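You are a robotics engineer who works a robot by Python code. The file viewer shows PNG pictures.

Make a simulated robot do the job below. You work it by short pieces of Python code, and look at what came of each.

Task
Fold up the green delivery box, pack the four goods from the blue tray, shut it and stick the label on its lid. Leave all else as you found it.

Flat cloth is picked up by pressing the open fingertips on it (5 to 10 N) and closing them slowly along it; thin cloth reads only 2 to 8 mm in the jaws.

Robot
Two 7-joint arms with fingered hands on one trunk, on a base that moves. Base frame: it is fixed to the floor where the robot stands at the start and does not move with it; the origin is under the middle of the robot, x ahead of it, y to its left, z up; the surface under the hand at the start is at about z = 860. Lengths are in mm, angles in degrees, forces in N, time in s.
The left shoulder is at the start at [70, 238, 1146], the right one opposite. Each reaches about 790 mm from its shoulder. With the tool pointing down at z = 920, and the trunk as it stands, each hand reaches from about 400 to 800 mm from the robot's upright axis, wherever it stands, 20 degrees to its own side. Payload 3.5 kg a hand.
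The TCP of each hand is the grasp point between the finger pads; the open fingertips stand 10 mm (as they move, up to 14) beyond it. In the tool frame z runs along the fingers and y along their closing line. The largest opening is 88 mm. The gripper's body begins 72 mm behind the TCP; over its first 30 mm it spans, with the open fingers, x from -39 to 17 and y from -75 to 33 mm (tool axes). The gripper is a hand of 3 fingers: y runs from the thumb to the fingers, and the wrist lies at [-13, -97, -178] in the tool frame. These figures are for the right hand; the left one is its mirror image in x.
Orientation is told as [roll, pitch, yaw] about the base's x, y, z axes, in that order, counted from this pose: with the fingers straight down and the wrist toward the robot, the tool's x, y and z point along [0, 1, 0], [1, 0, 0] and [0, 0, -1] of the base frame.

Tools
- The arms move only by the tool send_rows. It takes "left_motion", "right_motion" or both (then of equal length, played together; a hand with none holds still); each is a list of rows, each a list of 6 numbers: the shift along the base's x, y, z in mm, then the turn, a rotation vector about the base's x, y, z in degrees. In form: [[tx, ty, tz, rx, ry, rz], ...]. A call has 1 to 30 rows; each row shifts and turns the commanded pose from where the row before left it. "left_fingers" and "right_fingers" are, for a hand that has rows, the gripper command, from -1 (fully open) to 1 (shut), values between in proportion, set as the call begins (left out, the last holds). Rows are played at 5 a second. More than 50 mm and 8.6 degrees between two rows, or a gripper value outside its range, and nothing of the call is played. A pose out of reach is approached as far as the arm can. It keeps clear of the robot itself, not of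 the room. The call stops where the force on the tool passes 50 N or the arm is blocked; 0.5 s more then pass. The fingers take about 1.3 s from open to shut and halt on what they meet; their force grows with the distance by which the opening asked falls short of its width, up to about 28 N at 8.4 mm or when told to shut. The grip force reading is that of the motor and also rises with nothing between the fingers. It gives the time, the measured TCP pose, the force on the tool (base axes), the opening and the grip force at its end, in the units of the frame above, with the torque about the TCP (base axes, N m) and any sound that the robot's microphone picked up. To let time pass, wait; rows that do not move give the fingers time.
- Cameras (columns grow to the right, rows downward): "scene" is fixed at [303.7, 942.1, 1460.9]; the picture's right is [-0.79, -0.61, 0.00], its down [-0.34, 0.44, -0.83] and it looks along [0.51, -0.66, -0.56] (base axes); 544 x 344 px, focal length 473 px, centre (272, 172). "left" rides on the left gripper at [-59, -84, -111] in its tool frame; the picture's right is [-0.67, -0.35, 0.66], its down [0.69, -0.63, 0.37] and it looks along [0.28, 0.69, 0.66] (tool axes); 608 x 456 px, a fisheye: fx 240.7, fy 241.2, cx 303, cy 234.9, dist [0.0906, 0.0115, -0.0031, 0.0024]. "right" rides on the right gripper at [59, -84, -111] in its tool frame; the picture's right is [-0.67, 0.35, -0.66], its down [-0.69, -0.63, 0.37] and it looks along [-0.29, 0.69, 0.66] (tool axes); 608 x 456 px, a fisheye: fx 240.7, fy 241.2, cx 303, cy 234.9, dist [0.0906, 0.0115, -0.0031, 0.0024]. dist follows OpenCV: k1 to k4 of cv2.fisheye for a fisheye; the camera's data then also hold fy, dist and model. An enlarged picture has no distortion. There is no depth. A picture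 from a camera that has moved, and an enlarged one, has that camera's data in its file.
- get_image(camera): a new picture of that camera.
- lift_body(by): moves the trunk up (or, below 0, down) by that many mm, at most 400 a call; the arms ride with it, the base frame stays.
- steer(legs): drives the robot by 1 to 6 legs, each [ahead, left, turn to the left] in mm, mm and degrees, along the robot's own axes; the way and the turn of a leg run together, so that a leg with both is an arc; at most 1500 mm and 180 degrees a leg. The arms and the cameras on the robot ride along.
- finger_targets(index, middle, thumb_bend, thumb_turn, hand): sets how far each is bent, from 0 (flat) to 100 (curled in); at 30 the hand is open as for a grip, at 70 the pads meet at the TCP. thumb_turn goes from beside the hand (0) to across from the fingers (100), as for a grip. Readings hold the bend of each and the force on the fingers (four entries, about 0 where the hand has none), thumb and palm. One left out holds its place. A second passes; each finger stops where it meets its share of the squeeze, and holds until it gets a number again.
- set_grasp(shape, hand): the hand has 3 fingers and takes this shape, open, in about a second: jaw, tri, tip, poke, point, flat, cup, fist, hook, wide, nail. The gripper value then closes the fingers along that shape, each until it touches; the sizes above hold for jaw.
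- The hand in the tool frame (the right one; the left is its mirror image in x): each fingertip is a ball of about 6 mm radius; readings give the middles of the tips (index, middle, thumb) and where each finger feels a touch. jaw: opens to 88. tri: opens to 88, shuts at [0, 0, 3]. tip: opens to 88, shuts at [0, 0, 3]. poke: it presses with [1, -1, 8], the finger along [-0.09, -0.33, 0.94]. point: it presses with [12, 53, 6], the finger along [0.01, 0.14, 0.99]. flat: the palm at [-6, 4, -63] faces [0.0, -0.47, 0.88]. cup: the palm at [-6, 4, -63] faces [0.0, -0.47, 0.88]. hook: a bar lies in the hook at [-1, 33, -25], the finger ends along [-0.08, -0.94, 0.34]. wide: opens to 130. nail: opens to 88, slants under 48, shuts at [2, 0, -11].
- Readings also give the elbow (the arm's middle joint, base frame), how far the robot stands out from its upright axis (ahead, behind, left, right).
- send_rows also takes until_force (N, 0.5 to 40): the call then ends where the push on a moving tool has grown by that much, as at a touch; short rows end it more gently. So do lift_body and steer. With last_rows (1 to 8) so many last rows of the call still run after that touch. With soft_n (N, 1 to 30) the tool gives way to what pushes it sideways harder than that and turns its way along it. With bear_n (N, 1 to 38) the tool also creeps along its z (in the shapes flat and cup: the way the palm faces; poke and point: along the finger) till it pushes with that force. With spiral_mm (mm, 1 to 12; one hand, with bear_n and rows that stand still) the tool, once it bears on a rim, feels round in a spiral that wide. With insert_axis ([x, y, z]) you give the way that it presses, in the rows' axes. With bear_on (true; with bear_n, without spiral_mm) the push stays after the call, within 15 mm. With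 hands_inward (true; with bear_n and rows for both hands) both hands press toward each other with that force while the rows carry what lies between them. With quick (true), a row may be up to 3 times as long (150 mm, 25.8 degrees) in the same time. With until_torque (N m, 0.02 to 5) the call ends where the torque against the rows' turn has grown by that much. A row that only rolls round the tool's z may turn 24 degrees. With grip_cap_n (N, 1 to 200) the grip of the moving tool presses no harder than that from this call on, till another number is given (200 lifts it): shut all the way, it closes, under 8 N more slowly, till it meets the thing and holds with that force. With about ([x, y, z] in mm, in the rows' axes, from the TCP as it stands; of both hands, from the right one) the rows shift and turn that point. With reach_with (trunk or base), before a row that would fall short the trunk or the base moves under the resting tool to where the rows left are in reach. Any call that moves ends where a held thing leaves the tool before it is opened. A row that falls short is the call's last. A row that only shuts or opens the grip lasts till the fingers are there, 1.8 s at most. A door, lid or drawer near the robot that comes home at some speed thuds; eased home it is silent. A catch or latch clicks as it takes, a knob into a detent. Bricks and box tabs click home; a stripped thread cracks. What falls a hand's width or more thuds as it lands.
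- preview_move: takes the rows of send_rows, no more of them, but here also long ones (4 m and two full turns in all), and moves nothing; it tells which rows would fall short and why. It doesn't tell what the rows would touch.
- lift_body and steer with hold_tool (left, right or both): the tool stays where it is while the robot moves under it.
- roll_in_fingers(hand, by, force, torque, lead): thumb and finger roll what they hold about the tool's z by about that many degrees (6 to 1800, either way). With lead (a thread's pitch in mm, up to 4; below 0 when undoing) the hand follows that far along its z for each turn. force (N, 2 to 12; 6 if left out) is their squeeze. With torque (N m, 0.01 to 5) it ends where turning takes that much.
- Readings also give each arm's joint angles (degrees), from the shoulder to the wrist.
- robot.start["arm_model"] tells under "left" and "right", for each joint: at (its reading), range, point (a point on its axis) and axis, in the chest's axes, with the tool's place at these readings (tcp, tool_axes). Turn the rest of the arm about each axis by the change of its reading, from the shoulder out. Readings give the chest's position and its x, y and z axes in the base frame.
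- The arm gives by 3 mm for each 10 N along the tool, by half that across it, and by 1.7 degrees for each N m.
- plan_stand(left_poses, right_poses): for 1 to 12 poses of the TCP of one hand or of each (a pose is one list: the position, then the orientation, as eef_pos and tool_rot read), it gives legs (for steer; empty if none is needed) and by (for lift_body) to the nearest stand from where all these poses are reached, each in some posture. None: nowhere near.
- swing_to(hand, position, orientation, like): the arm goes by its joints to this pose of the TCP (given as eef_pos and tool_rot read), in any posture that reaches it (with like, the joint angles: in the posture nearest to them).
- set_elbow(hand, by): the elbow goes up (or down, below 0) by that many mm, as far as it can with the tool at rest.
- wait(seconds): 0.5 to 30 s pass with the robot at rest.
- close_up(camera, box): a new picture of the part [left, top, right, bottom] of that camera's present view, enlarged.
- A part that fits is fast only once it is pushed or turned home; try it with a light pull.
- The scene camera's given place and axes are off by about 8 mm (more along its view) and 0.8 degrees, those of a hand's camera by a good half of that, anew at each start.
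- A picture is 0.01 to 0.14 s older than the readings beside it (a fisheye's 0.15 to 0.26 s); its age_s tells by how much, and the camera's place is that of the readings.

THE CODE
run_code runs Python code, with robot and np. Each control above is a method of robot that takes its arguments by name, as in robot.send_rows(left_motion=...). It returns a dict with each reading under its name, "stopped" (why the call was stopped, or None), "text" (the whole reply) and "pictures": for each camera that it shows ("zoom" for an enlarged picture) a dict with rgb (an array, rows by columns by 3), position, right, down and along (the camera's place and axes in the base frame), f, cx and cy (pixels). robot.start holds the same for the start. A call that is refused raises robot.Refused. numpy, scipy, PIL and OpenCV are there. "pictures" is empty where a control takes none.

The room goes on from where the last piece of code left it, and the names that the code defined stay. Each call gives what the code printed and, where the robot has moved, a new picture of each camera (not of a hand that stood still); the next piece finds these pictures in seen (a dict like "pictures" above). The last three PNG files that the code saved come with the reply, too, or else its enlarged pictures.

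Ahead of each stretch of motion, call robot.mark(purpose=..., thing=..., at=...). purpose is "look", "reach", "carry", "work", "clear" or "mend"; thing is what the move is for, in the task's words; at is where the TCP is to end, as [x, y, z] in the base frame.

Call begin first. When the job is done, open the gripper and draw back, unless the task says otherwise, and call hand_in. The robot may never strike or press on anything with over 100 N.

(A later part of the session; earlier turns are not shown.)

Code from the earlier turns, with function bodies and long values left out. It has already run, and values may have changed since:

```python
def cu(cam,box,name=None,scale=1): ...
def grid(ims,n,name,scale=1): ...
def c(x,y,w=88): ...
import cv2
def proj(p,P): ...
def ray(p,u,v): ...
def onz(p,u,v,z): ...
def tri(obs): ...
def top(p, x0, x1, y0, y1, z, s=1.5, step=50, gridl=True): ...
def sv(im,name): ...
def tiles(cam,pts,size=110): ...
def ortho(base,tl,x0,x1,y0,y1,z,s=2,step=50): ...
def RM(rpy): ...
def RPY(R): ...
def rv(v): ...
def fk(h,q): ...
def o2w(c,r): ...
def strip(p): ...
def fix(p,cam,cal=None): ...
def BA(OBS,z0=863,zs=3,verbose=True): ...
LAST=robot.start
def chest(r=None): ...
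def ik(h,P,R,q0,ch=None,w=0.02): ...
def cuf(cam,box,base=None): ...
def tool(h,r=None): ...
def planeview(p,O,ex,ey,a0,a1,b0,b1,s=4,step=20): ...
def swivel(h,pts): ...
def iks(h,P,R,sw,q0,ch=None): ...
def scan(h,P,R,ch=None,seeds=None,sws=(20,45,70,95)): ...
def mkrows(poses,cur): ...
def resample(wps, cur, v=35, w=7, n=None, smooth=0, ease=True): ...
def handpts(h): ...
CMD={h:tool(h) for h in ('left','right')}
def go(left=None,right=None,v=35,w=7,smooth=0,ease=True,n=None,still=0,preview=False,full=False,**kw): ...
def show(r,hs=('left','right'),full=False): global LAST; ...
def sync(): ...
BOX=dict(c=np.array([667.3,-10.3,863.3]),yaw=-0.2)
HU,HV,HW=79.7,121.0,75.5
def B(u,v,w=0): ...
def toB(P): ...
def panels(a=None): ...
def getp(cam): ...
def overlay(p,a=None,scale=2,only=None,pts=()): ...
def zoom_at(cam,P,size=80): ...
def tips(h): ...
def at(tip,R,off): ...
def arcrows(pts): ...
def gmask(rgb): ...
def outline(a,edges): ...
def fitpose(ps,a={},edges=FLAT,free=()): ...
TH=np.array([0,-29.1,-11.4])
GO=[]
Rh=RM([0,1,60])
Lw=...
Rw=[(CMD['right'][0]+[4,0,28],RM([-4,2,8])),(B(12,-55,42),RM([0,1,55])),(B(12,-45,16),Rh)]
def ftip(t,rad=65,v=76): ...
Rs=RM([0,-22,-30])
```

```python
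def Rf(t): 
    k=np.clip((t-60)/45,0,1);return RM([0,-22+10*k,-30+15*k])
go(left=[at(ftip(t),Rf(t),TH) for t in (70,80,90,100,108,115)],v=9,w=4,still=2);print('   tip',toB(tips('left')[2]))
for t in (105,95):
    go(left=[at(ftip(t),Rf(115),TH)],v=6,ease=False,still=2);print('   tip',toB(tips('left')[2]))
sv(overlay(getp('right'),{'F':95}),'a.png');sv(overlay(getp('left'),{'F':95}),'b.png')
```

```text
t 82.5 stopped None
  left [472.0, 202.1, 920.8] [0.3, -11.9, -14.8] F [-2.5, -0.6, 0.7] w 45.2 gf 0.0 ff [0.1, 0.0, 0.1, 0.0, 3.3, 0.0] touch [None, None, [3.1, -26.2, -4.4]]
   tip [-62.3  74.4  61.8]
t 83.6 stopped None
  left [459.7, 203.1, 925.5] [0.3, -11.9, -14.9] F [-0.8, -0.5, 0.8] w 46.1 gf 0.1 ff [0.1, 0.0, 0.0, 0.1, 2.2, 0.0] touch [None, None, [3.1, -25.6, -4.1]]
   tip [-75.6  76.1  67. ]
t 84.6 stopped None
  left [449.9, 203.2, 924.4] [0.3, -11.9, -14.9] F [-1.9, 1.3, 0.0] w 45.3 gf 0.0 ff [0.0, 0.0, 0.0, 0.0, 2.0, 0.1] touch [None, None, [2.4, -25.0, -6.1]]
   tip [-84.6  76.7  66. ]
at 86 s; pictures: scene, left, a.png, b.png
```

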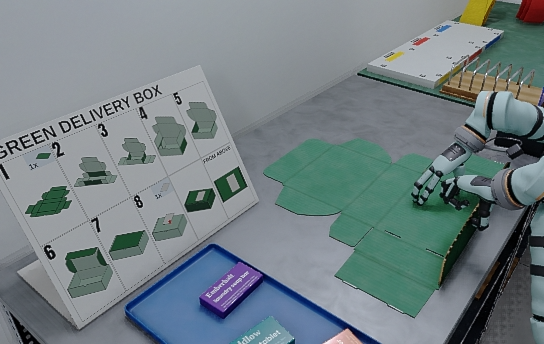

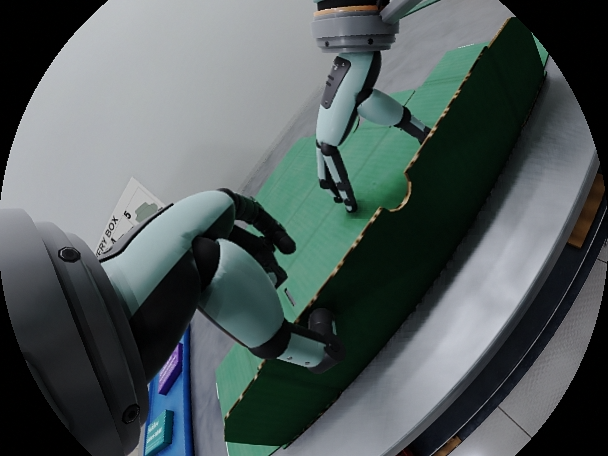

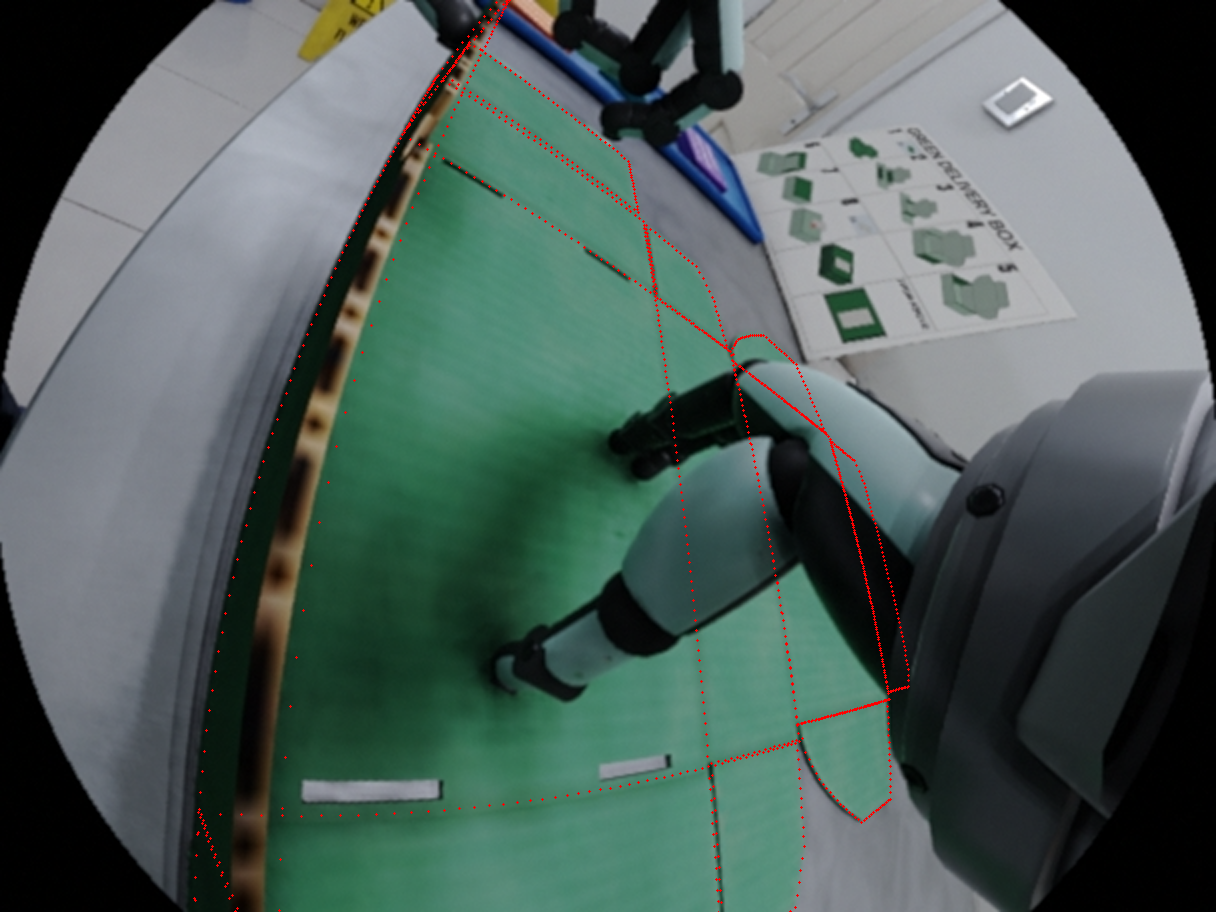

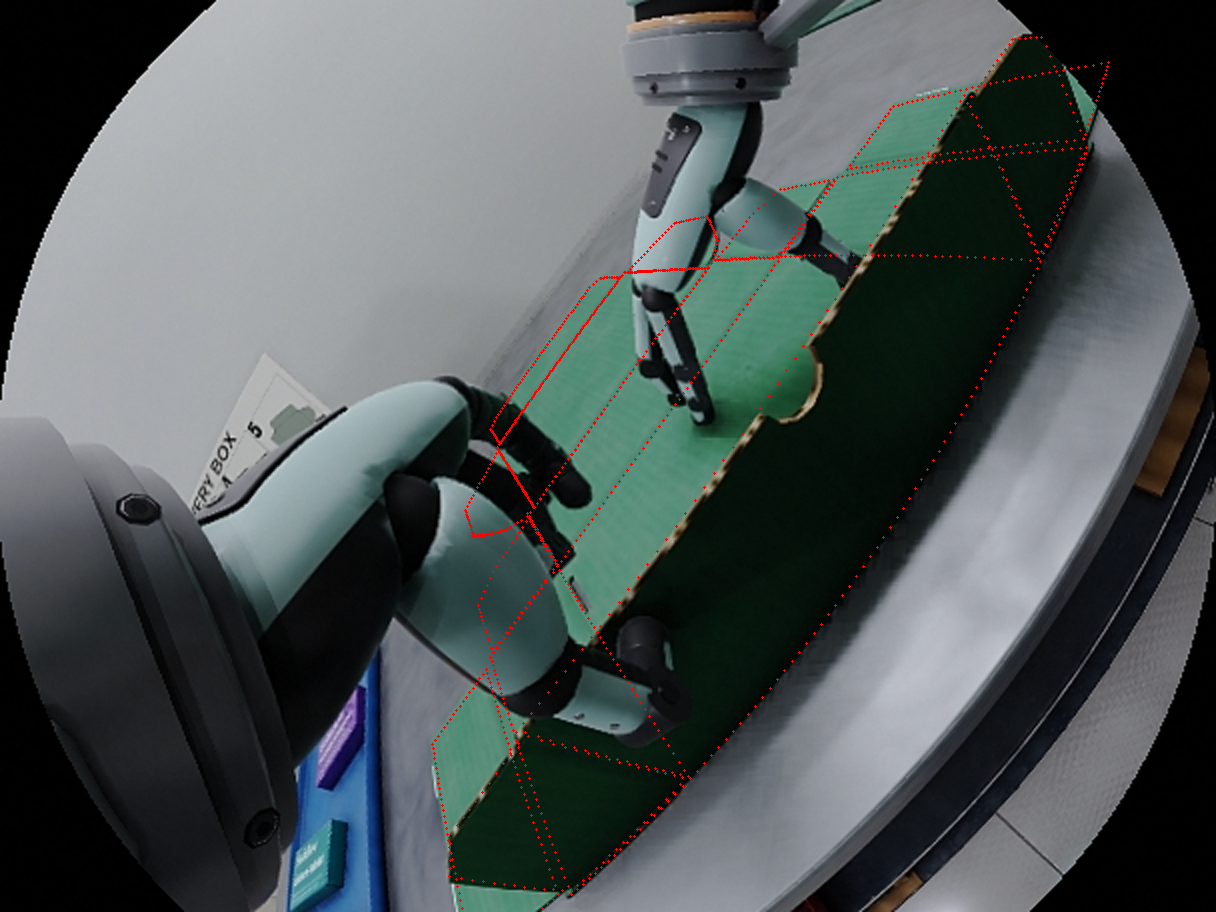

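```python
for s in (1,3):
    r=robot.wait(seconds=s);print(r['clock'],r['left_ft_force'],r['left_finger forces'],r['left_torque'])
for t in (82,68):
    go(left=[at(ftip(t),Rf(115),TH)],v=8,ease=False,still=2);print('   tip',toB(tips('left')[2]))
```

```text
88.7 [-1.7, 0.3, 0.5] [0.0, 0.0, 0.1, 0.0, 1.7, 0.0] [0.0, 0.0, 0.01]
91.8 [-2.2, 0.0, 0.4] [0.0, 0.0, 0.1, 0.0, 2.3, 0.0] [0.01, 0.04, 0.01]
t 93.8 stopped None
  left [437.3, 202.4, 920.3] [0.3, -11.9, -14.9] F [-1.8, 0.0, 0.2] w 45.8 gf 0.1 ff [0.0, 0.0, 0.1, 0.0, 1.2, 0.0] touch [None, None, [1.2, -23.7, -11.2]]
   tip [-98.2  76.8  61.7]
t 95.0 stopped None
  left [423.7, 202.5, 915.3] [0.3, -11.9, -14.9] F [-1.0, 0.4, 0.0] w 44.7 gf 0.1 ff [0.0, 0.0, 0.1, 0.1, 0.6, 0.0] touch [None, None, [0.5, -23.1, -11.7]]
   tip [-111.    76.4   56.4]
at 95 s; pictures: scene, left
```

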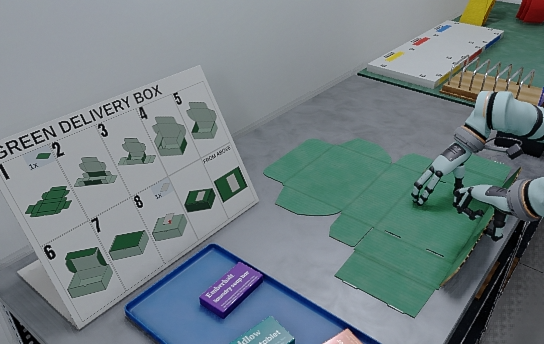

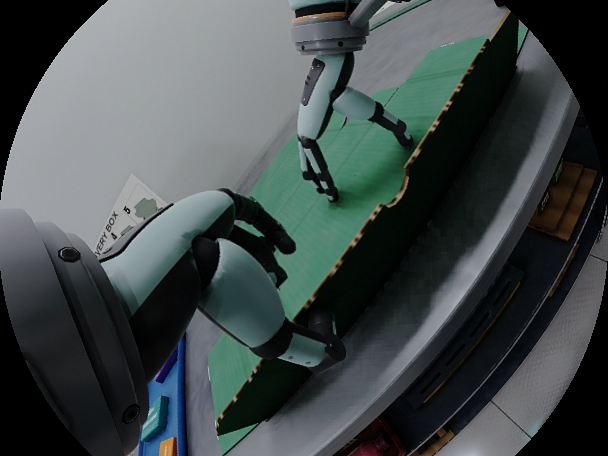

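```python
robot.mark(purpose='work',thing='front wall of the green delivery box',at=at(ftip(162),Rs,TH)[0].tolist())
show(robot.send_rows(right_motion=[[0,0,2,0,0,0],[6,0,1,0,0,0],[9,0,0,0,0,0],[9,0,0,0,0,0]],bear_n=13,bear_on=True),('right',))
print([toB(t) for t in tips('right')])
Rq=Rf(115)
go(left=[at(ftip(t),Rq,TH) for t in (85,100,115,130,140)],v=12,still=2);print('   tip',toB(tips('left')[2]))
go(left=[at(ftip(t),Rq,TH) for t in (150,160)],v=8,ease=False,still=3);print('   tip',toB(tips('left')[2]))
sv(overlay(getp('right'),{'F':160}),'a.png')
go(left=[at(ftip(t),Rq,TH) for t in (145,130,120)],v=12,ease=False,still=2);print('   tip',toB(tips('left')[2]))
go(left=[at(ftip(t),Rq,TH) for t in (110,100)],v=12,ease=False,still=2);print('   tip',toB(tips('left')[2]))
```

```text
t 96.6 stopped None
  right [540.0, 91.7, 873.0] [-0.2, -0.5, 60.5] F [-5.5, -0.3, 14.3] w 85.7 gf 0.1 ff [0.0, 14.4, 0.1, 0.0, 0.1, 0.0] touch [None, [-7.5, 46.3, 10.4], None]
[array([53.9,  1.1,  8.6]), array([61.5, -8.8,  5.9]), array([  9.2, -88.1,   8.1])]
t 99.1 stopped None
  left [499.4, 204.9, 908.0] [0.3, -11.8, -14.9] F [-4.7, -0.4, 2.7] w 45.1 gf 0.0 ff [0.0, 0.1, 0.0, 0.1, 4.5, 0.1] touch [None, None, [2.2, -24.8, -4.1]]
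   tip [-35.4  77.9  50.8]
t 100.8 stopped None
  left [507.7, 204.2, 901.1] [0.3, -11.3, -15.0] F [-16.7, 1.0, 27.8] w 45.5 gf 0.0 ff [0.0, 0.0, 0.0, 0.0, 32.0, 0.0] touch [None, None, [2.0, -26.0, -3.3]]
   tip [-28.1  77.2  42.7]
t 102.3 stopped None
  left [484.3, 202.1, 906.6] [-0.2, -12.8, -14.9] F [-1.4, 0.4, 0.8] w 45.6 gf 0.0 ff [0.0, 0.0, 0.1, 0.0, 2.1, 0.0] touch [None, None, [2.5, -25.8, -4.2]]
   tip [-50.4  75.   47.4]
t 103.7 stopped None
  left [457.6, 201.4, 922.3] [-0.1, -11.9, -15.0] F [-1.2, 0.3, 0.3] w 46.2 gf 0.1 ff [0.0, 0.0, 0.0, 0.1, 0.8, 0.0] touch [None, None, [1.7, -24.1, -10.3]]
   tip [-78.   75.1  63.8]
at 104 s; pictures: scene, right, left, a.png
```

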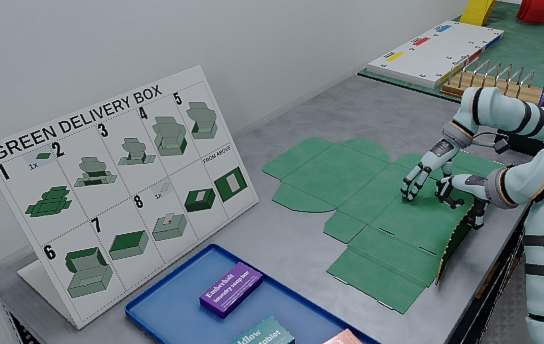

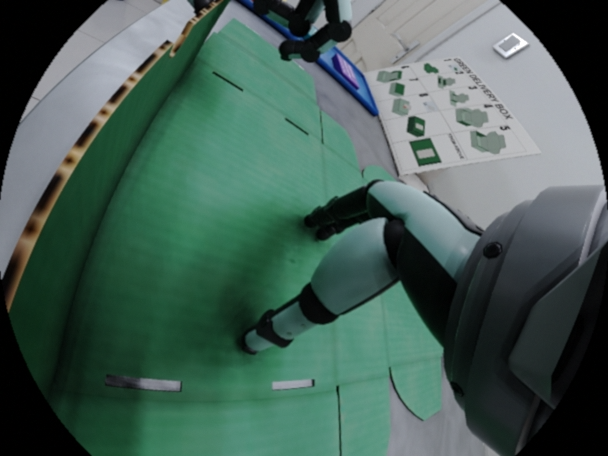

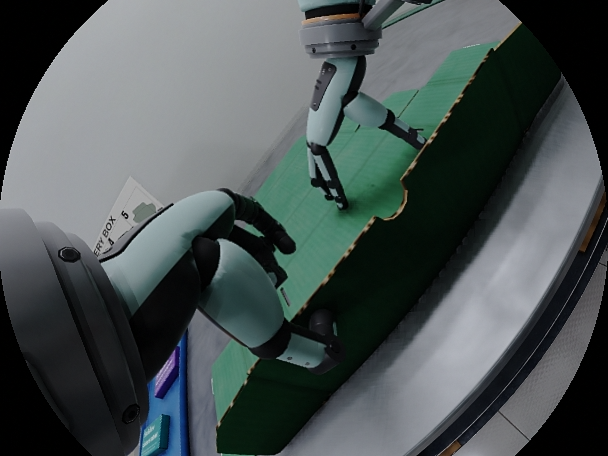

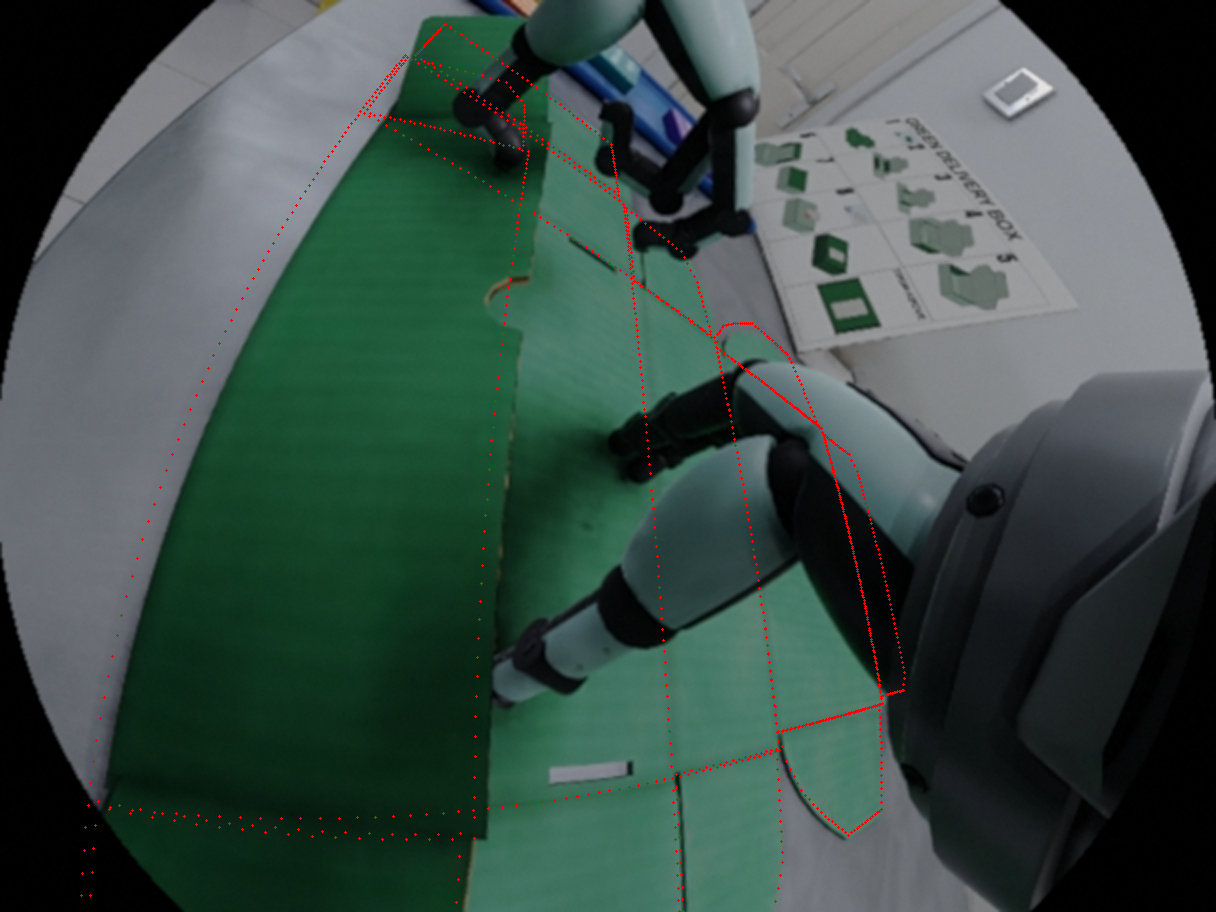

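```python
E2=[('eKL',[1,2,3]),('eKR',[1,2,3]),('iL',[1,2,3]),('iR',[1,2,3]),('fL',[1,2,3,4,5]),('fR',[1,2,3,4,5]),('T',[1,2,3,4,5])]
BOX['c'][0]+=8;BOX['yaw']=-2
pr=getp('right');pl=getp('left');ps=getp('scene')
fitpose([ps],edges=E2);fitpose([pr,pl,ps],edges=E2)
print('tip',toB(tips('left')[2]))
sv(overlay(pr,{'F':88}),'a.png');sv(overlay(pl,{'F':88}),'b.png');sv(overlay(cuf('scene',[300,130,544,330]),{'F':88}),'c.png')
```

```text
pose [511.71, 138.06, -1.52] inliers 140 of 191
pose [512.08, 138.09, -1.37] inliers 266 of 520
tip [-86.8  69.4  63.8]
at 104 s; pictures: a.png, b.png, c.png
```

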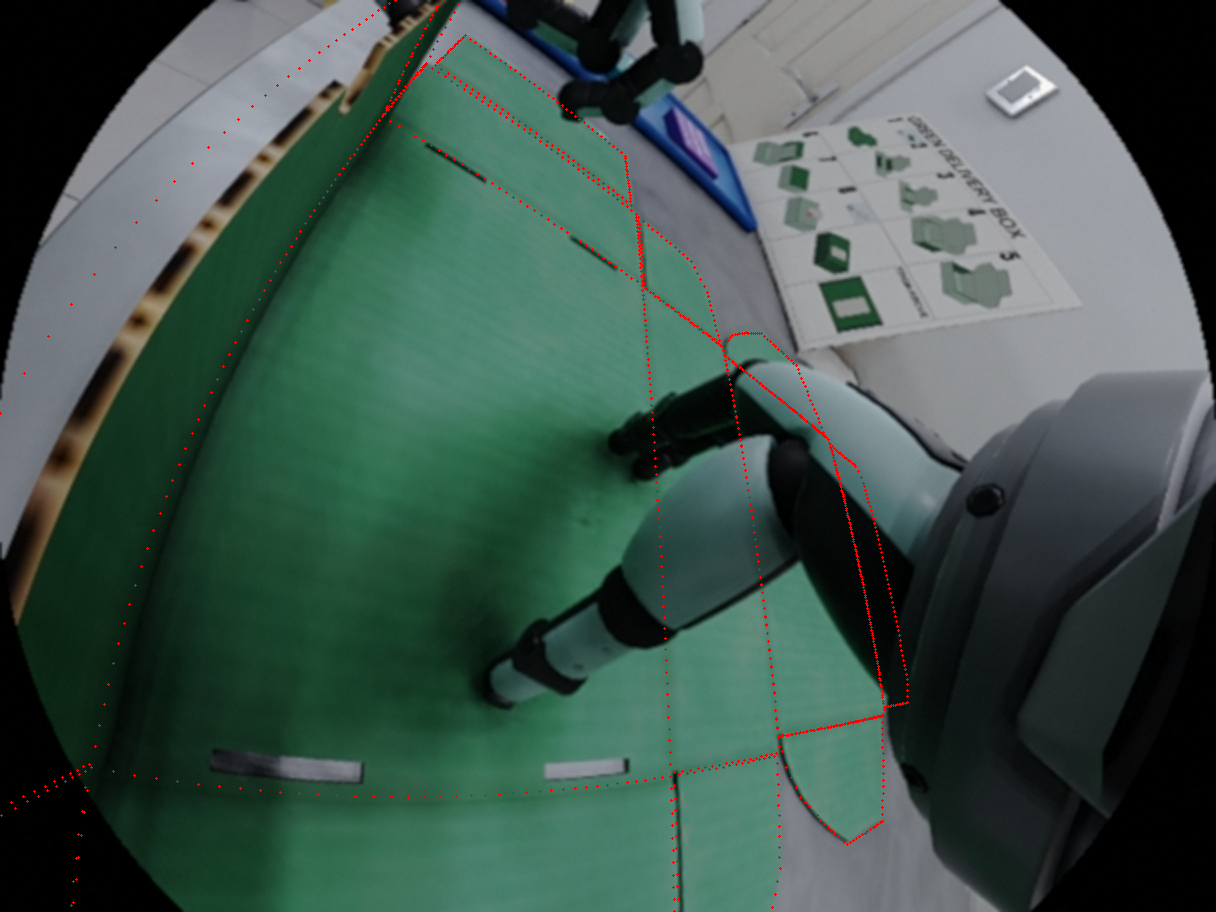

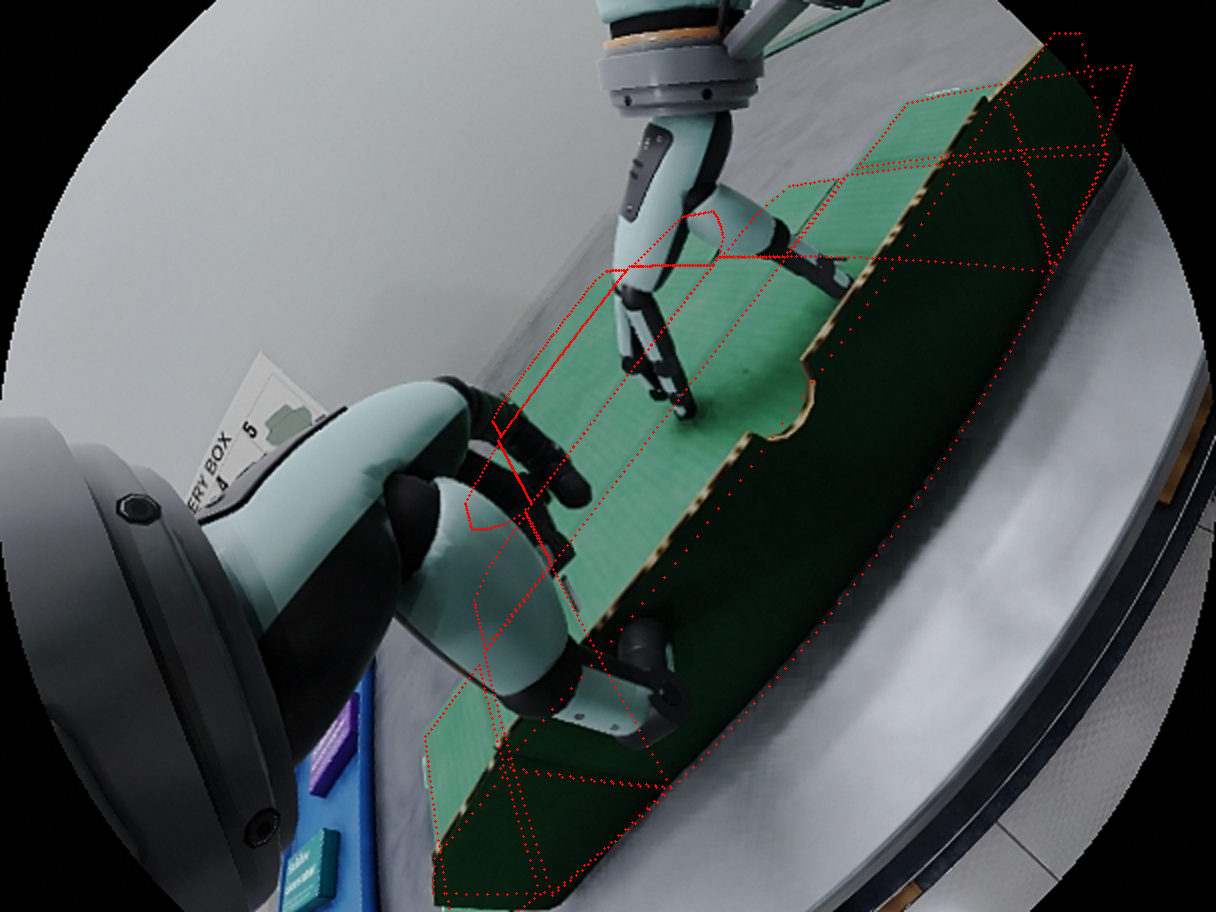

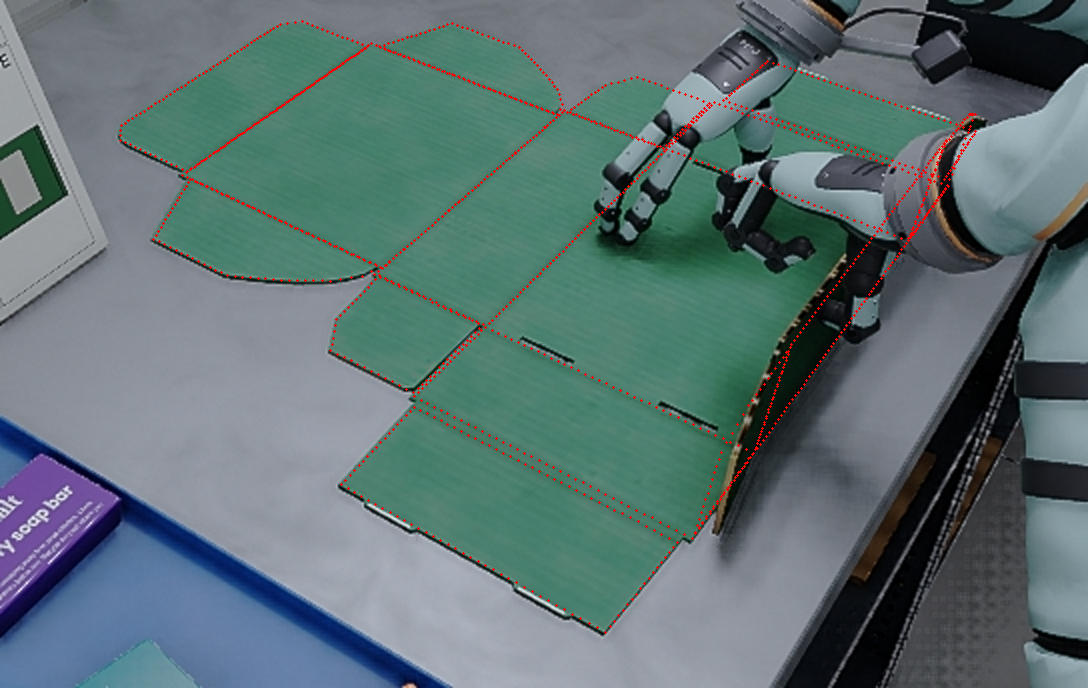

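```python
sync()
robot.mark(purpose='clear',thing='front wall of the green delivery box',at=B(20,290,110).tolist())
P,R=CMD['left']
Lw=[(P+[-12,0,-1],R),(P+[-20,2,12],R),(P+[-18,15,45],R),(B(20,290,95),RM([0,-12,-50]))]
P2,R2=CMD['right']
Rw=[(P2+[0,0,25],R2),(B(0,-35,100),RM([0,-3,40])),(B(-80,-12,115),RM([0,-8,8])),(B(-98,-8,100),RM([0,-10,-1.4]))]
go(left=Lw,right=Rw,v=28,w=7,smooth=1,preview=True)
go(left=Lw,right=Rw,v=28,w=7,smooth=1,right_fingers=-0.3,still=1,full=True)
show(robot.set_grasp(shape='flat',hand='left'),('left',),True)
pr=getp('right');ps=getp('scene');fitpose([ps,getp('left')],edges=E2)
sv(overlay(pr,{'F':78}),'a.png');sv(overlay(cuf('scene',[300,130,544,330]),{'F':78}),'b.png')
```

```text
12 rows: every row is in reach
left fingertips at the last pose, as now bent (base frame): [[556.0, 409.0, 977.0], [538.0, 442.0, 998.0], [519.0, 453.0, 965.0]]
right fingertips at the last pose, as now bent (base frame): [[464.0, 137.0, 962.0], [465.0, 122.0, 961.0], [365.0, 135.0, 948.0]]
t 107.3 stopped None
  left [538.4, 428.4, 961.6] [0.1, -12.1, -50.1] F [0.5, 0.9, 0.7] w 46.2 gf 0.1 ff [0.0, 0.0, 0.0, 0.1, 0.0, 0.0] touch None
     q [36.6, 36.7, 13.7, 97.8, 105.1, -112.3, 3.4] elbow [228.0, 534.7, 949.5] nail bend [56.0, 93.0, 38.0, 100.0] tips [[-0.2, 29.4, -11.3], [8.0, -3.3, -39.2], [-0.1, -30.0, -11.2]]
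  right [413.8, 133.6, 956.8] [0.4, -8.4, -1.4] F [0.3, -0.2, 0.2] w 56.7 gf 0.0 ff [0.1, 0.0, 0.0, 0.1, 0.0, 0.0] touch None
     q [78.0, 28.5, -66.2, 127.3, 94.0, -149.8, 159.6] elbow [362.6, -149.7, 1071.3] jaw bend [44.0, 44.0, 45.0, 99.0] tips [[4.7, 33.9, 2.5], [-8.9, 33.4, 2.8], [0.5, -34.3, 2.6]]
   base [1.1, 129.2, 0.3] chest [17.8, 130.4, 1143.3] [-221.0, 233.0]
t 108.2 stopped None
  left [538.4, 428.5, 961.5] [0.1, -12.1, -50.1] F [0.0, 0.3, 0.3] w 80.7 gf 0.2 ff [0.0, 0.0, 0.0, 0.1, 0.1, 0.0] touch None
     q [36.7, 36.7, 13.7, 97.8, 105.1, -112.4, 3.4] elbow [228.0, 534.7, 949.5] flat bend [5.0, 6.0, 33.0, 11.0] tips [[-7.5, 77.4, -17.7], [9.0, 81.9, -10.2], [-43.5, 41.6, -38.8]]
   base [1.1, 129.2, 0.3] chest [17.8, 130.5, 1143.3] [-221.0, 233.0]
pose [511.86, 138.53, -1.4] inliers 273 of 382
at 108 s; pictures: scene, right, left, a.png, b.png
```

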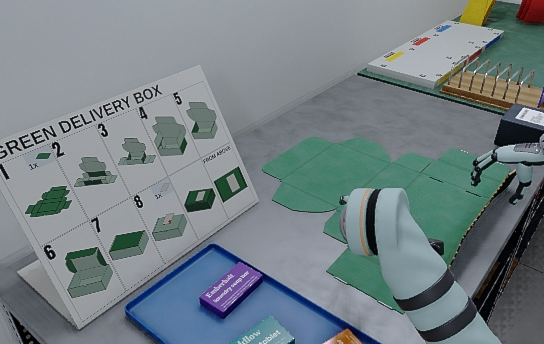

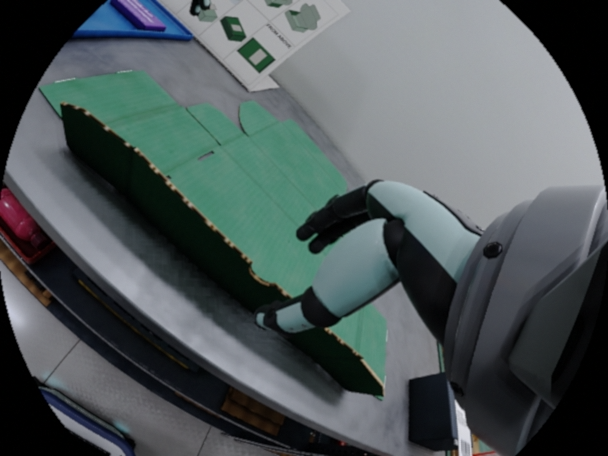

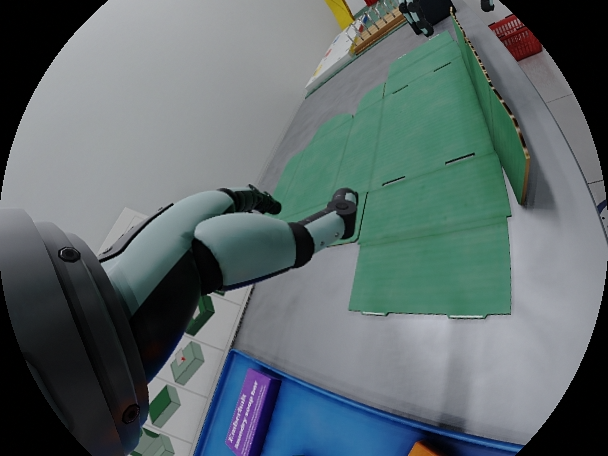

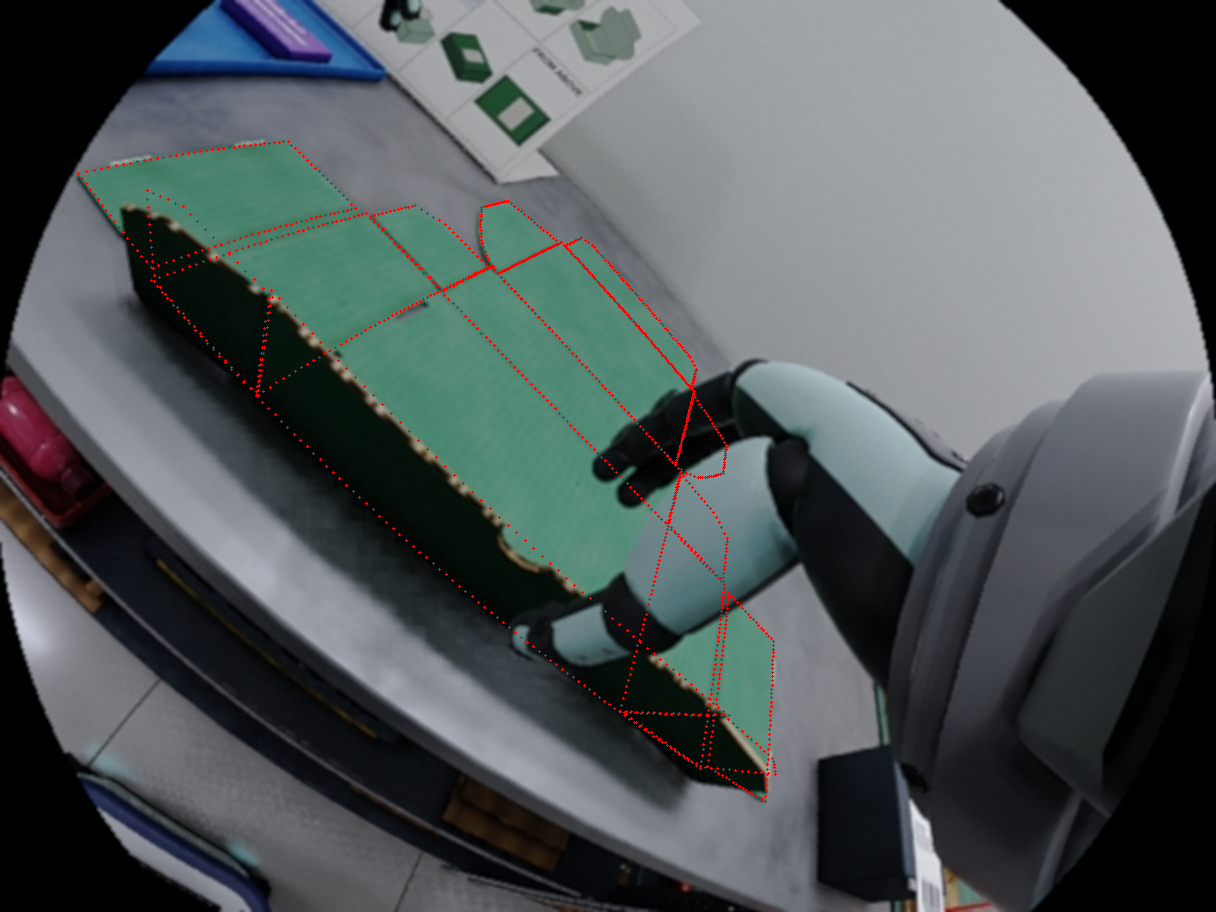

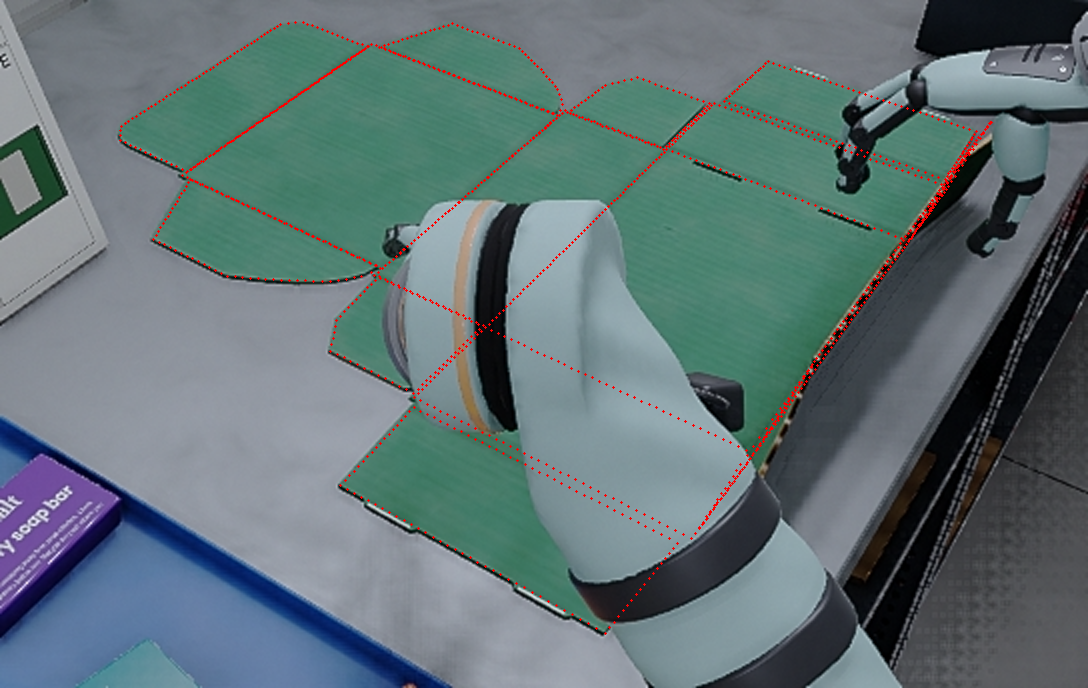

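```python
GO.append(cuf('left',[180,330,330,456]))
sync()
robot.mark(purpose='reach',thing='front wall of the green delivery box',at=B(-93,-5,50).tolist())
Rp=RM([0,-10,-1.4])
go(right=[(B(-93,-5,50),Rp)],v=16,full=True)
show(robot.send_rows(right_motion=[[0]*6],right_fingers=1,grip_cap_n=16),('right',),True)
robot.mark(purpose='reach',thing='lid of the green delivery box',at=B(160,250,10).tolist())
show(robot.set_elbow(hand='left',by=110),('left',),True)
pl=getp('left');P,R=tool('left')
sv(cv2.resize(cu('right',[130,0,300,110])['rgb'],None,fx=1.5,fy=1.5),'a.png')
```

```text
t 109.5 stopped None
  right [418.7, 134.6, 912.6] [-0.2, -9.6, -1.8] F [0.8, -0.4, 0.4] w 56.7 gf 0.0 ff [0.0, 0.1, 0.0, 0.0, 0.0, 0.0] touch None
     q [73.5, 27.4, -71.7, 124.5, 80.0, -142.8, 154.2] elbow [354.9, -152.1, 1041.1] jaw bend [44.0, 44.0, 45.0, 99.0] tips [[4.7, 33.9, 2.5], [-8.9, 33.4, 2.8], [0.5, -34.3, 2.6]]
   base [1.1, 129.2, 0.3] chest [17.9, 130.5, 1143.2] [-221.0, 233.0]
t 112.2 stopped None
  right [418.7, 134.6, 912.7] [-0.2, -9.6, -1.8] F [0.1, 0.8, 0.1] w 0.2 gf 15.7 ff [5.8, 4.3, 0.1, 0.1, 10.1, 0.0] touch [[4.7, -2.6, 3.9], [-10.3, -2.1, 5.0], [-0.1, -5.3, 1.7]]
     q [73.5, 27.4, -71.7, 124.5, 80.0, -142.8, 154.1] elbow [354.9, -152.1, 1041.1] jaw bend [71.0, 71.0, 67.0, 100.0] tips [[4.2, 2.2, 3.3], [-10.0, 1.7, 3.1], [0.0, -9.6, 2.3]]
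   base [1.1, 129.2, 0.3] chest [17.9, 130.5, 1143.1] [-221.0, 233.0]
t 113.4 stopped None
  left [538.6, 428.8, 961.2] [0.1, -12.0, -50.1] F [0.0, 0.5, -0.6] w 0.0 gf 0.1 ff [0.0, 0.0, 0.1, 0.0, 0.0, 0.0] touch None
     q [38.2, 68.9, -18.3, 97.8, 115.0, -68.6, -9.9] elbow [194.3, 629.8, 1063.3] flat bend [0.0, 0.0, 32.0, 0.0] tips [[-9.0, 81.0, -19.3], [8.8, 89.1, -16.6], [-34.0, 45.9, -39.5]]
   base [1.1, 129.2, 0.3] chest [17.5, 130.8, 1143.5] [-221.0, 233.0]
at 113 s; pictures: scene, right, left, a.png
```

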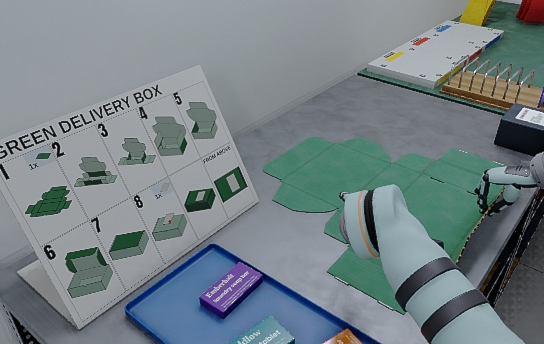

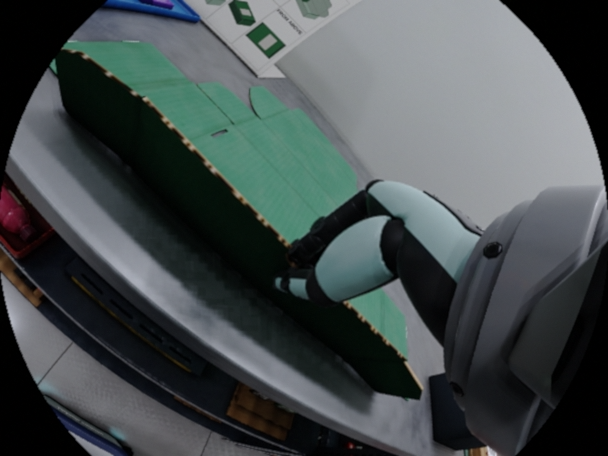

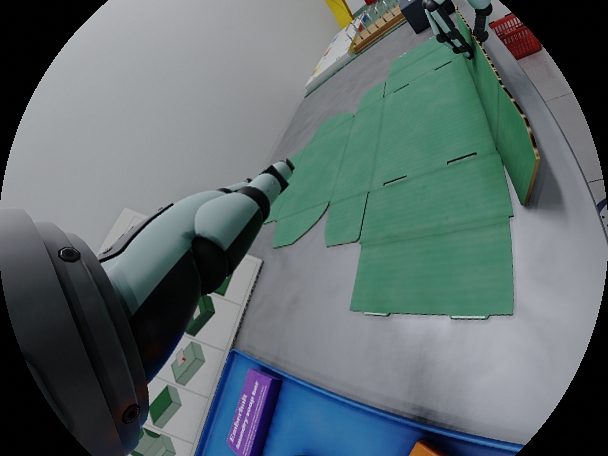

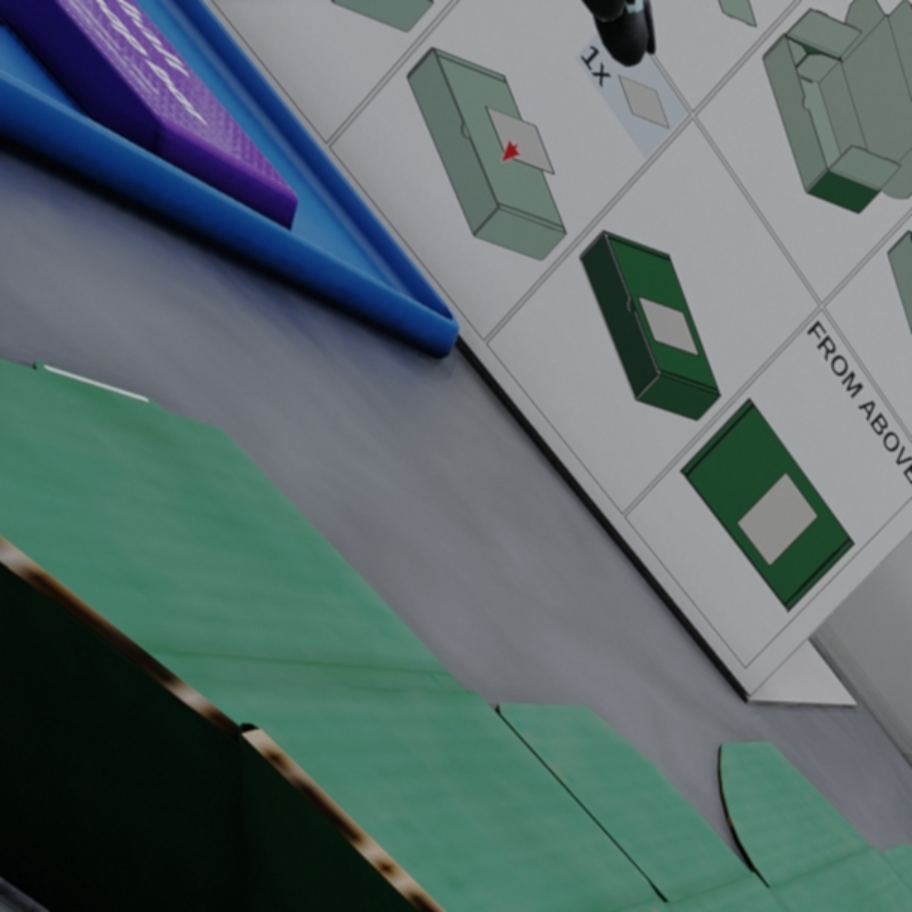

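```python
sync()
def seg(a,b,r0,r1=None,n=4):
    r1=r1 or r0;return [tuple(np.array(a)+(np.array(b)-np.array(a))*t)+(r0+(r1-r0)*t,) for t in np.linspace(0,1,n)]
BODY=[(-13,-97,-178,38),(-13,-78,-153,38),(-13,-60,-128,36),(-13,-45,-108,34),(59,-84,-111,13),(65,-100,-127,15),(35,-68,-112,7)]+seg((-22,-30,-88),(-14,25,-68),12)+seg((3,-30,-88),(5,22,-68),12)
SH={'flat':dict(mid=seg((-12,25,-66),(-10,66,-43),8)+seg((-10,66,-43),(-8.8,89,-16.6),7,6.3),idx=seg((8,22,-66),(9,60,-44),8)+seg((9,60,-44),(9,81,-19.3),7,6.3),th=seg((10,-27,-78),(32,2,-66),11)+seg((32,2,-66),(34,46,-39.5),8,6.3)),
'jaw':dict(mid=seg((-12,25,-66),(-10,54,-35),8)+seg((-10,54,-35),(-9,50,2.8),7.5,6.5),idx=seg((8,22,-66),(6,52,-33),8)+seg((6,52,-33),(5,48.7,2),7.5,6.5),th=seg((0,-27,-72),(0,-37,-45),11)+seg((0,-37,-45),(0,-50,1),8,6.3))}
def spheres(h,shape,P,R,parts=None):
    out={}
    for k,S in dict(SH[shape],body=BODY).items():
        S=np.array(S,float)
        if h=='left': S=S*[-1,1,1,1]
        out[k]=np.c_[S[:,:3]@R.T+P,S[:,3]]
    return out
def pdist(X,poly):
    n=np.cross(poly[1]-poly[0],poly[2]-poly[1]);n/=np.linalg.norm(n);d=(X-poly[0])@n;ins=np.ones(len(X),bool);best=np.full(len(X),1e9)
    for i in range(len(poly)):
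        a,b=poly[i],poly[(i+1)%len(poly)];e=b-a;ins&=(np.cross(e,X-a)@n>=0)
        t=np.clip((X-a)@e/(e@e),0,1);best=np.minimum(best,np.linalg.norm(X-a-t[:,None]*e,axis=1))
    return np.where(ins,abs(d),best)
def clear(h,shape,P,R,pn,skip=()):
    o={}
    for k,S in spheres(h,shape,P,R).items():
        ds={n:(pdist(S[:,:3],p)-S[:,3]-1.5).min() for n,p in pn.items() if n not in skip};ds['table']=(S[:,2]-S[:,3]-860).min()
        n=min(ds,key=ds.get);o[k]=(n,round(float(ds[n])))
    return o
def tilt(pn,lift):
    o=B(378,0,-3);ax=rv([0,0,BOX['yaw']])@[0,1,0];Rt=rv(ax*np.degrees(np.arcsin(lift/458)))
    return {n:(p-o)@Rt.T+o for n,p in pn.items()}
IF=np.array([-9,81,-19.3]);MF=np.array([8.8,89.1,-16.6])
pn=tilt(panels({'F':77}),75);pn0=panels({'F':77,'K':5})
for yaw in (-50,-58):
  for u0 in (225,235,245):
    for pit in (-12,-20):
        P,R=at(B(u0,162,7),RM([0,pit,yaw]),IF)
        q,e,pts=iks('left',P,R,75,np.array([70,30,-40,50,100,-70,-10.]))
        print(yaw,u0,pit,'reach',round(np.linalg.norm(pts[5]-pts[1])),round(e),clear('left','flat',P,R,pn),clear('left','flat',P,R,pn0)['th'])
```

```text
-50 225 -12 reach 583 0 {'mid': ('fL', -3), 'idx': ('fL', -1), 'th': ('eKL', 7), 'body': ('iL', -4)} ('fL', 14)
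-50 225 -20 reach 585 0 {'mid': ('fL', -1), 'idx': ('fL', 2), 'th': ('table', 11), 'body': ('iL', -8)} ('table', 11)
-50 235 -12 reach 590 1 {'mid': ('fL', -4), 'idx': ('fL', -3), 'th': ('fL', 10), 'body': ('iL', -2)} ('fL', 8)
-50 235 -20 reach 590 3 {'mid': ('fL', -2), 'idx': ('fL', 0), 'th': ('table', 11), 'body': ('iL', -9)} ('fL', 7)
-50 245 -12 reach 590 8 {'mid': ('fL', -5), 'idx': ('fL', -6), 'th': ('fL', 5), 'body': ('iL', 1)} ('fL', 4)
-50 245 -20 reach 590 9 {'mid': ('fL', -3), 'idx': ('fL', -4), 'th': ('fL', 10), 'body': ('iL', -11)} ('fL', 2)
-58 225 -12 reach 590 13 {'mid': ('fL', -4), 'idx': ('fL', -1), 'th': ('table', 16), 'body': ('iL', 1)} ('table', 16)
-58 225 -20 reach 590 16 {'mid': ('fL', -2), 'idx': ('fL', 2), 'th': ('table', 11), 'body': ('iL', 3)} ('table', 11)
-58 235 -12 reach 590 19 {'mid': ('fL', -5), 'idx': ('fL', -3), 'th': ('fL', 13), 'body': ('iL', 7)} ('fL', 11)
-58 235 -20 reach 590 22 {'mid': ('fL', -3), 'idx': ('fL', -1), 'th': ('table', 11), 'body': ('iL', 7)} ('table', 11)
-58 245 -12 reach 590 26 {'mid': ('fL', -6), 'idx': ('fL', -5), 'th': ('fL', 8), 'body': ('iL', 15)} ('fL', 6)
-58 245 -20 reach 590 28 {'mid': ('fL', -4), 'idx': ('fL', -2), 'th': ('table', 11), 'body': ('iL', 10)} ('fL', 6)
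at 113 s; pictures: none, as the robot has not moved
```

```python
c_,C_=chest();ch2=(c_+[35,75,0],C_)
def ktip(t,rad,v,off=9.3):
    t=np.radians(t);return B(HU+rad*np.cos(t)+off*np.sin(t),v,rad*np.sin(t)-off*np.cos(t))
for yaw in (-60,-64):
  for u0 in (232,240):
    for pit in (-18,-22):
        P,R=at(B(u0,163,6),RM([0,pit,yaw]),IF)
        q,e,pts=iks('left',P,R,75,np.array([70,30,-40,50,100,-70,-10.]),ch2)
        print(yaw,u0,pit,'reach',round(np.linalg.norm(pts[5]-pts[1])),round(e),clear('left','flat',P,R,tilt(panels({'F':77}),90)),min(clear('left','flat',P,R,tilt(panels({'F':77}),l))['body'][1] for l in range(0,95,10)))
def Rk(t): return RM([0,np.interp(t,[0,40,140],[-20,-20,-15]),np.interp(t,[0,30,60,90,140],[-62,-66,-76,-86,-90])])
q=np.array([70,30,-40,50,100,-70,-10.])
for t in (6,15,30,45,60,80,100,120,140):
    P,R=at(ktip(t,155,163),Rk(t),IF);q,e,pts=iks('left',P,R,70,q,ch2)
    print(t,'reach',round(np.linalg.norm(pts[5]-pts[1])),round(e),np.round(q),clear('left','flat',P,R,panels({'F':77,'K':t})))
for P,R in [(CMD['right'][0],Rp),(CMD['right'][0]+[9,0,90],Rp),(B(-10,-30,9),RM([0,0,75])),(B(10,-200,9),RM([0,0,60]))]:
    q,e,pts=iks('right',P,R,75,np.array(LAST['right_joint angles']),ch2);print(np.round(q),round(e),pts[5]-[36,204,0])
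```

```text
-60 232 -18 reach 582 0 {'mid': ('fL', 2), 'idx': ('table', 3), 'th': ('table', 11), 'body': ('iL', 13)} 8
-60 232 -22 reach 584 0 {'mid': ('fL', 3), 'idx': ('table', 3), 'th': ('table', 9), 'body': ('table', 10)} 10
-60 240 -18 reach 589 0 {'mid': ('fL', 0), 'idx': ('fL', 2), 'th': ('table', 11), 'body': ('iL', 15)} 14
-60 240 -22 reach 590 1 {'mid': ('fL', 2), 'idx': ('table', 3), 'th': ('table', 9), 'body': ('table', 10)} 10
-64 232 -18 reach 590 4 {'mid': ('fL', 1), 'idx': ('table', 3), 'th': ('table', 11), 'body': ('table', 21)} 21
-64 232 -22 reach 590 6 {'mid': ('fL', 2), 'idx': ('table', 3), 'th': ('table', 9), 'body': ('table', 10)} 10
-64 240 -18 reach 590 9 {'mid': ('fL', 0), 'idx': ('fL', 2), 'th': ('table', 11), 'body': ('table', 21)} 21
-64 240 -22 reach 590 11 {'mid': ('fL', 1), 'idx': ('table', 3), 'th': ('table', 9), 'body': ('table', 10)} 10
6 reach 590 3 [ 76.  24. -62.  11. 159. -67. -73.] {'mid': ('fL', -4), 'idx': ('fL', -6), 'th': ('table', 11), 'body': ('table', 17)}
15 reach 589 0 [ 75.  27. -51.  18. 146. -69. -67.] {'mid': ('fL', -4), 'idx': ('fL', -5), 'th': ('fL', 14), 'body': ('table', 41)}
30 reach 574 0 [ 72.  36. -49.  38. 140. -67. -56.] {'mid': ('fL', -2), 'idx': ('fL', -5), 'th': ('fL', 17), 'body': ('fL', 44)}
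45 reach 564 0 [ 72.  40. -48.  45. 140. -73. -51.] {'mid': ('fL', 2), 'idx': ('fL', -5), 'th': ('fL', 19), 'body': ('fL', 45)}
60 reach 549 0 [ 71.  45. -46.  54. 141. -78. -46.] {'mid': ('fL', 6), 'idx': ('fL', -6), 'th': ('fL', 22), 'body': ('fL', 44)}
80 reach 524 0 [ 69.  50. -44.  66. 143. -83. -41.] {'mid': ('fL', 14), 'idx': ('fL', -3), 'th': ('fL', 22), 'body': ('fL', 42)}
100 reach 487 0 [ 63.  55. -40.  80. 142. -84. -36.] {'mid': ('fL', 20), 'idx': ('fL', 1), 'th': ('fL', 20), 'body': ('fL', 43)}
120 reach 445 0 [ 54.  59. -35.  93. 139. -81. -33.] {'mid': ('fL', 17), 'idx': ('fL', 2), 'th': ('fL', 16), 'body': ('fL', 47)}
140 reach 413 0 [ 45.  60. -32. 102. 134. -79. -33.] {'mid': ('fL', 13), 'idx': ('fL', 1), 'th': ('fL', 15), 'body': ('fL', 51)}
[  67.   41.  -71.  141.   79. -145.  156.] 0 [ 256.1  -79.2 1071.1]
[  76.   41.  -57.  142.  114. -164.  170.] 0 [ 265.1  -79.2 1161.1]
[ 56.  53. -51. 107. 100. -69.   0.] 0 [ 452.3 -192.2 1050. ]
[ 35.  66. -27. 104. 108. -72. -10.] 0 [ 443.5 -356.  1050. ]
at 113 s; pictures: none, as the robot has not moved
```

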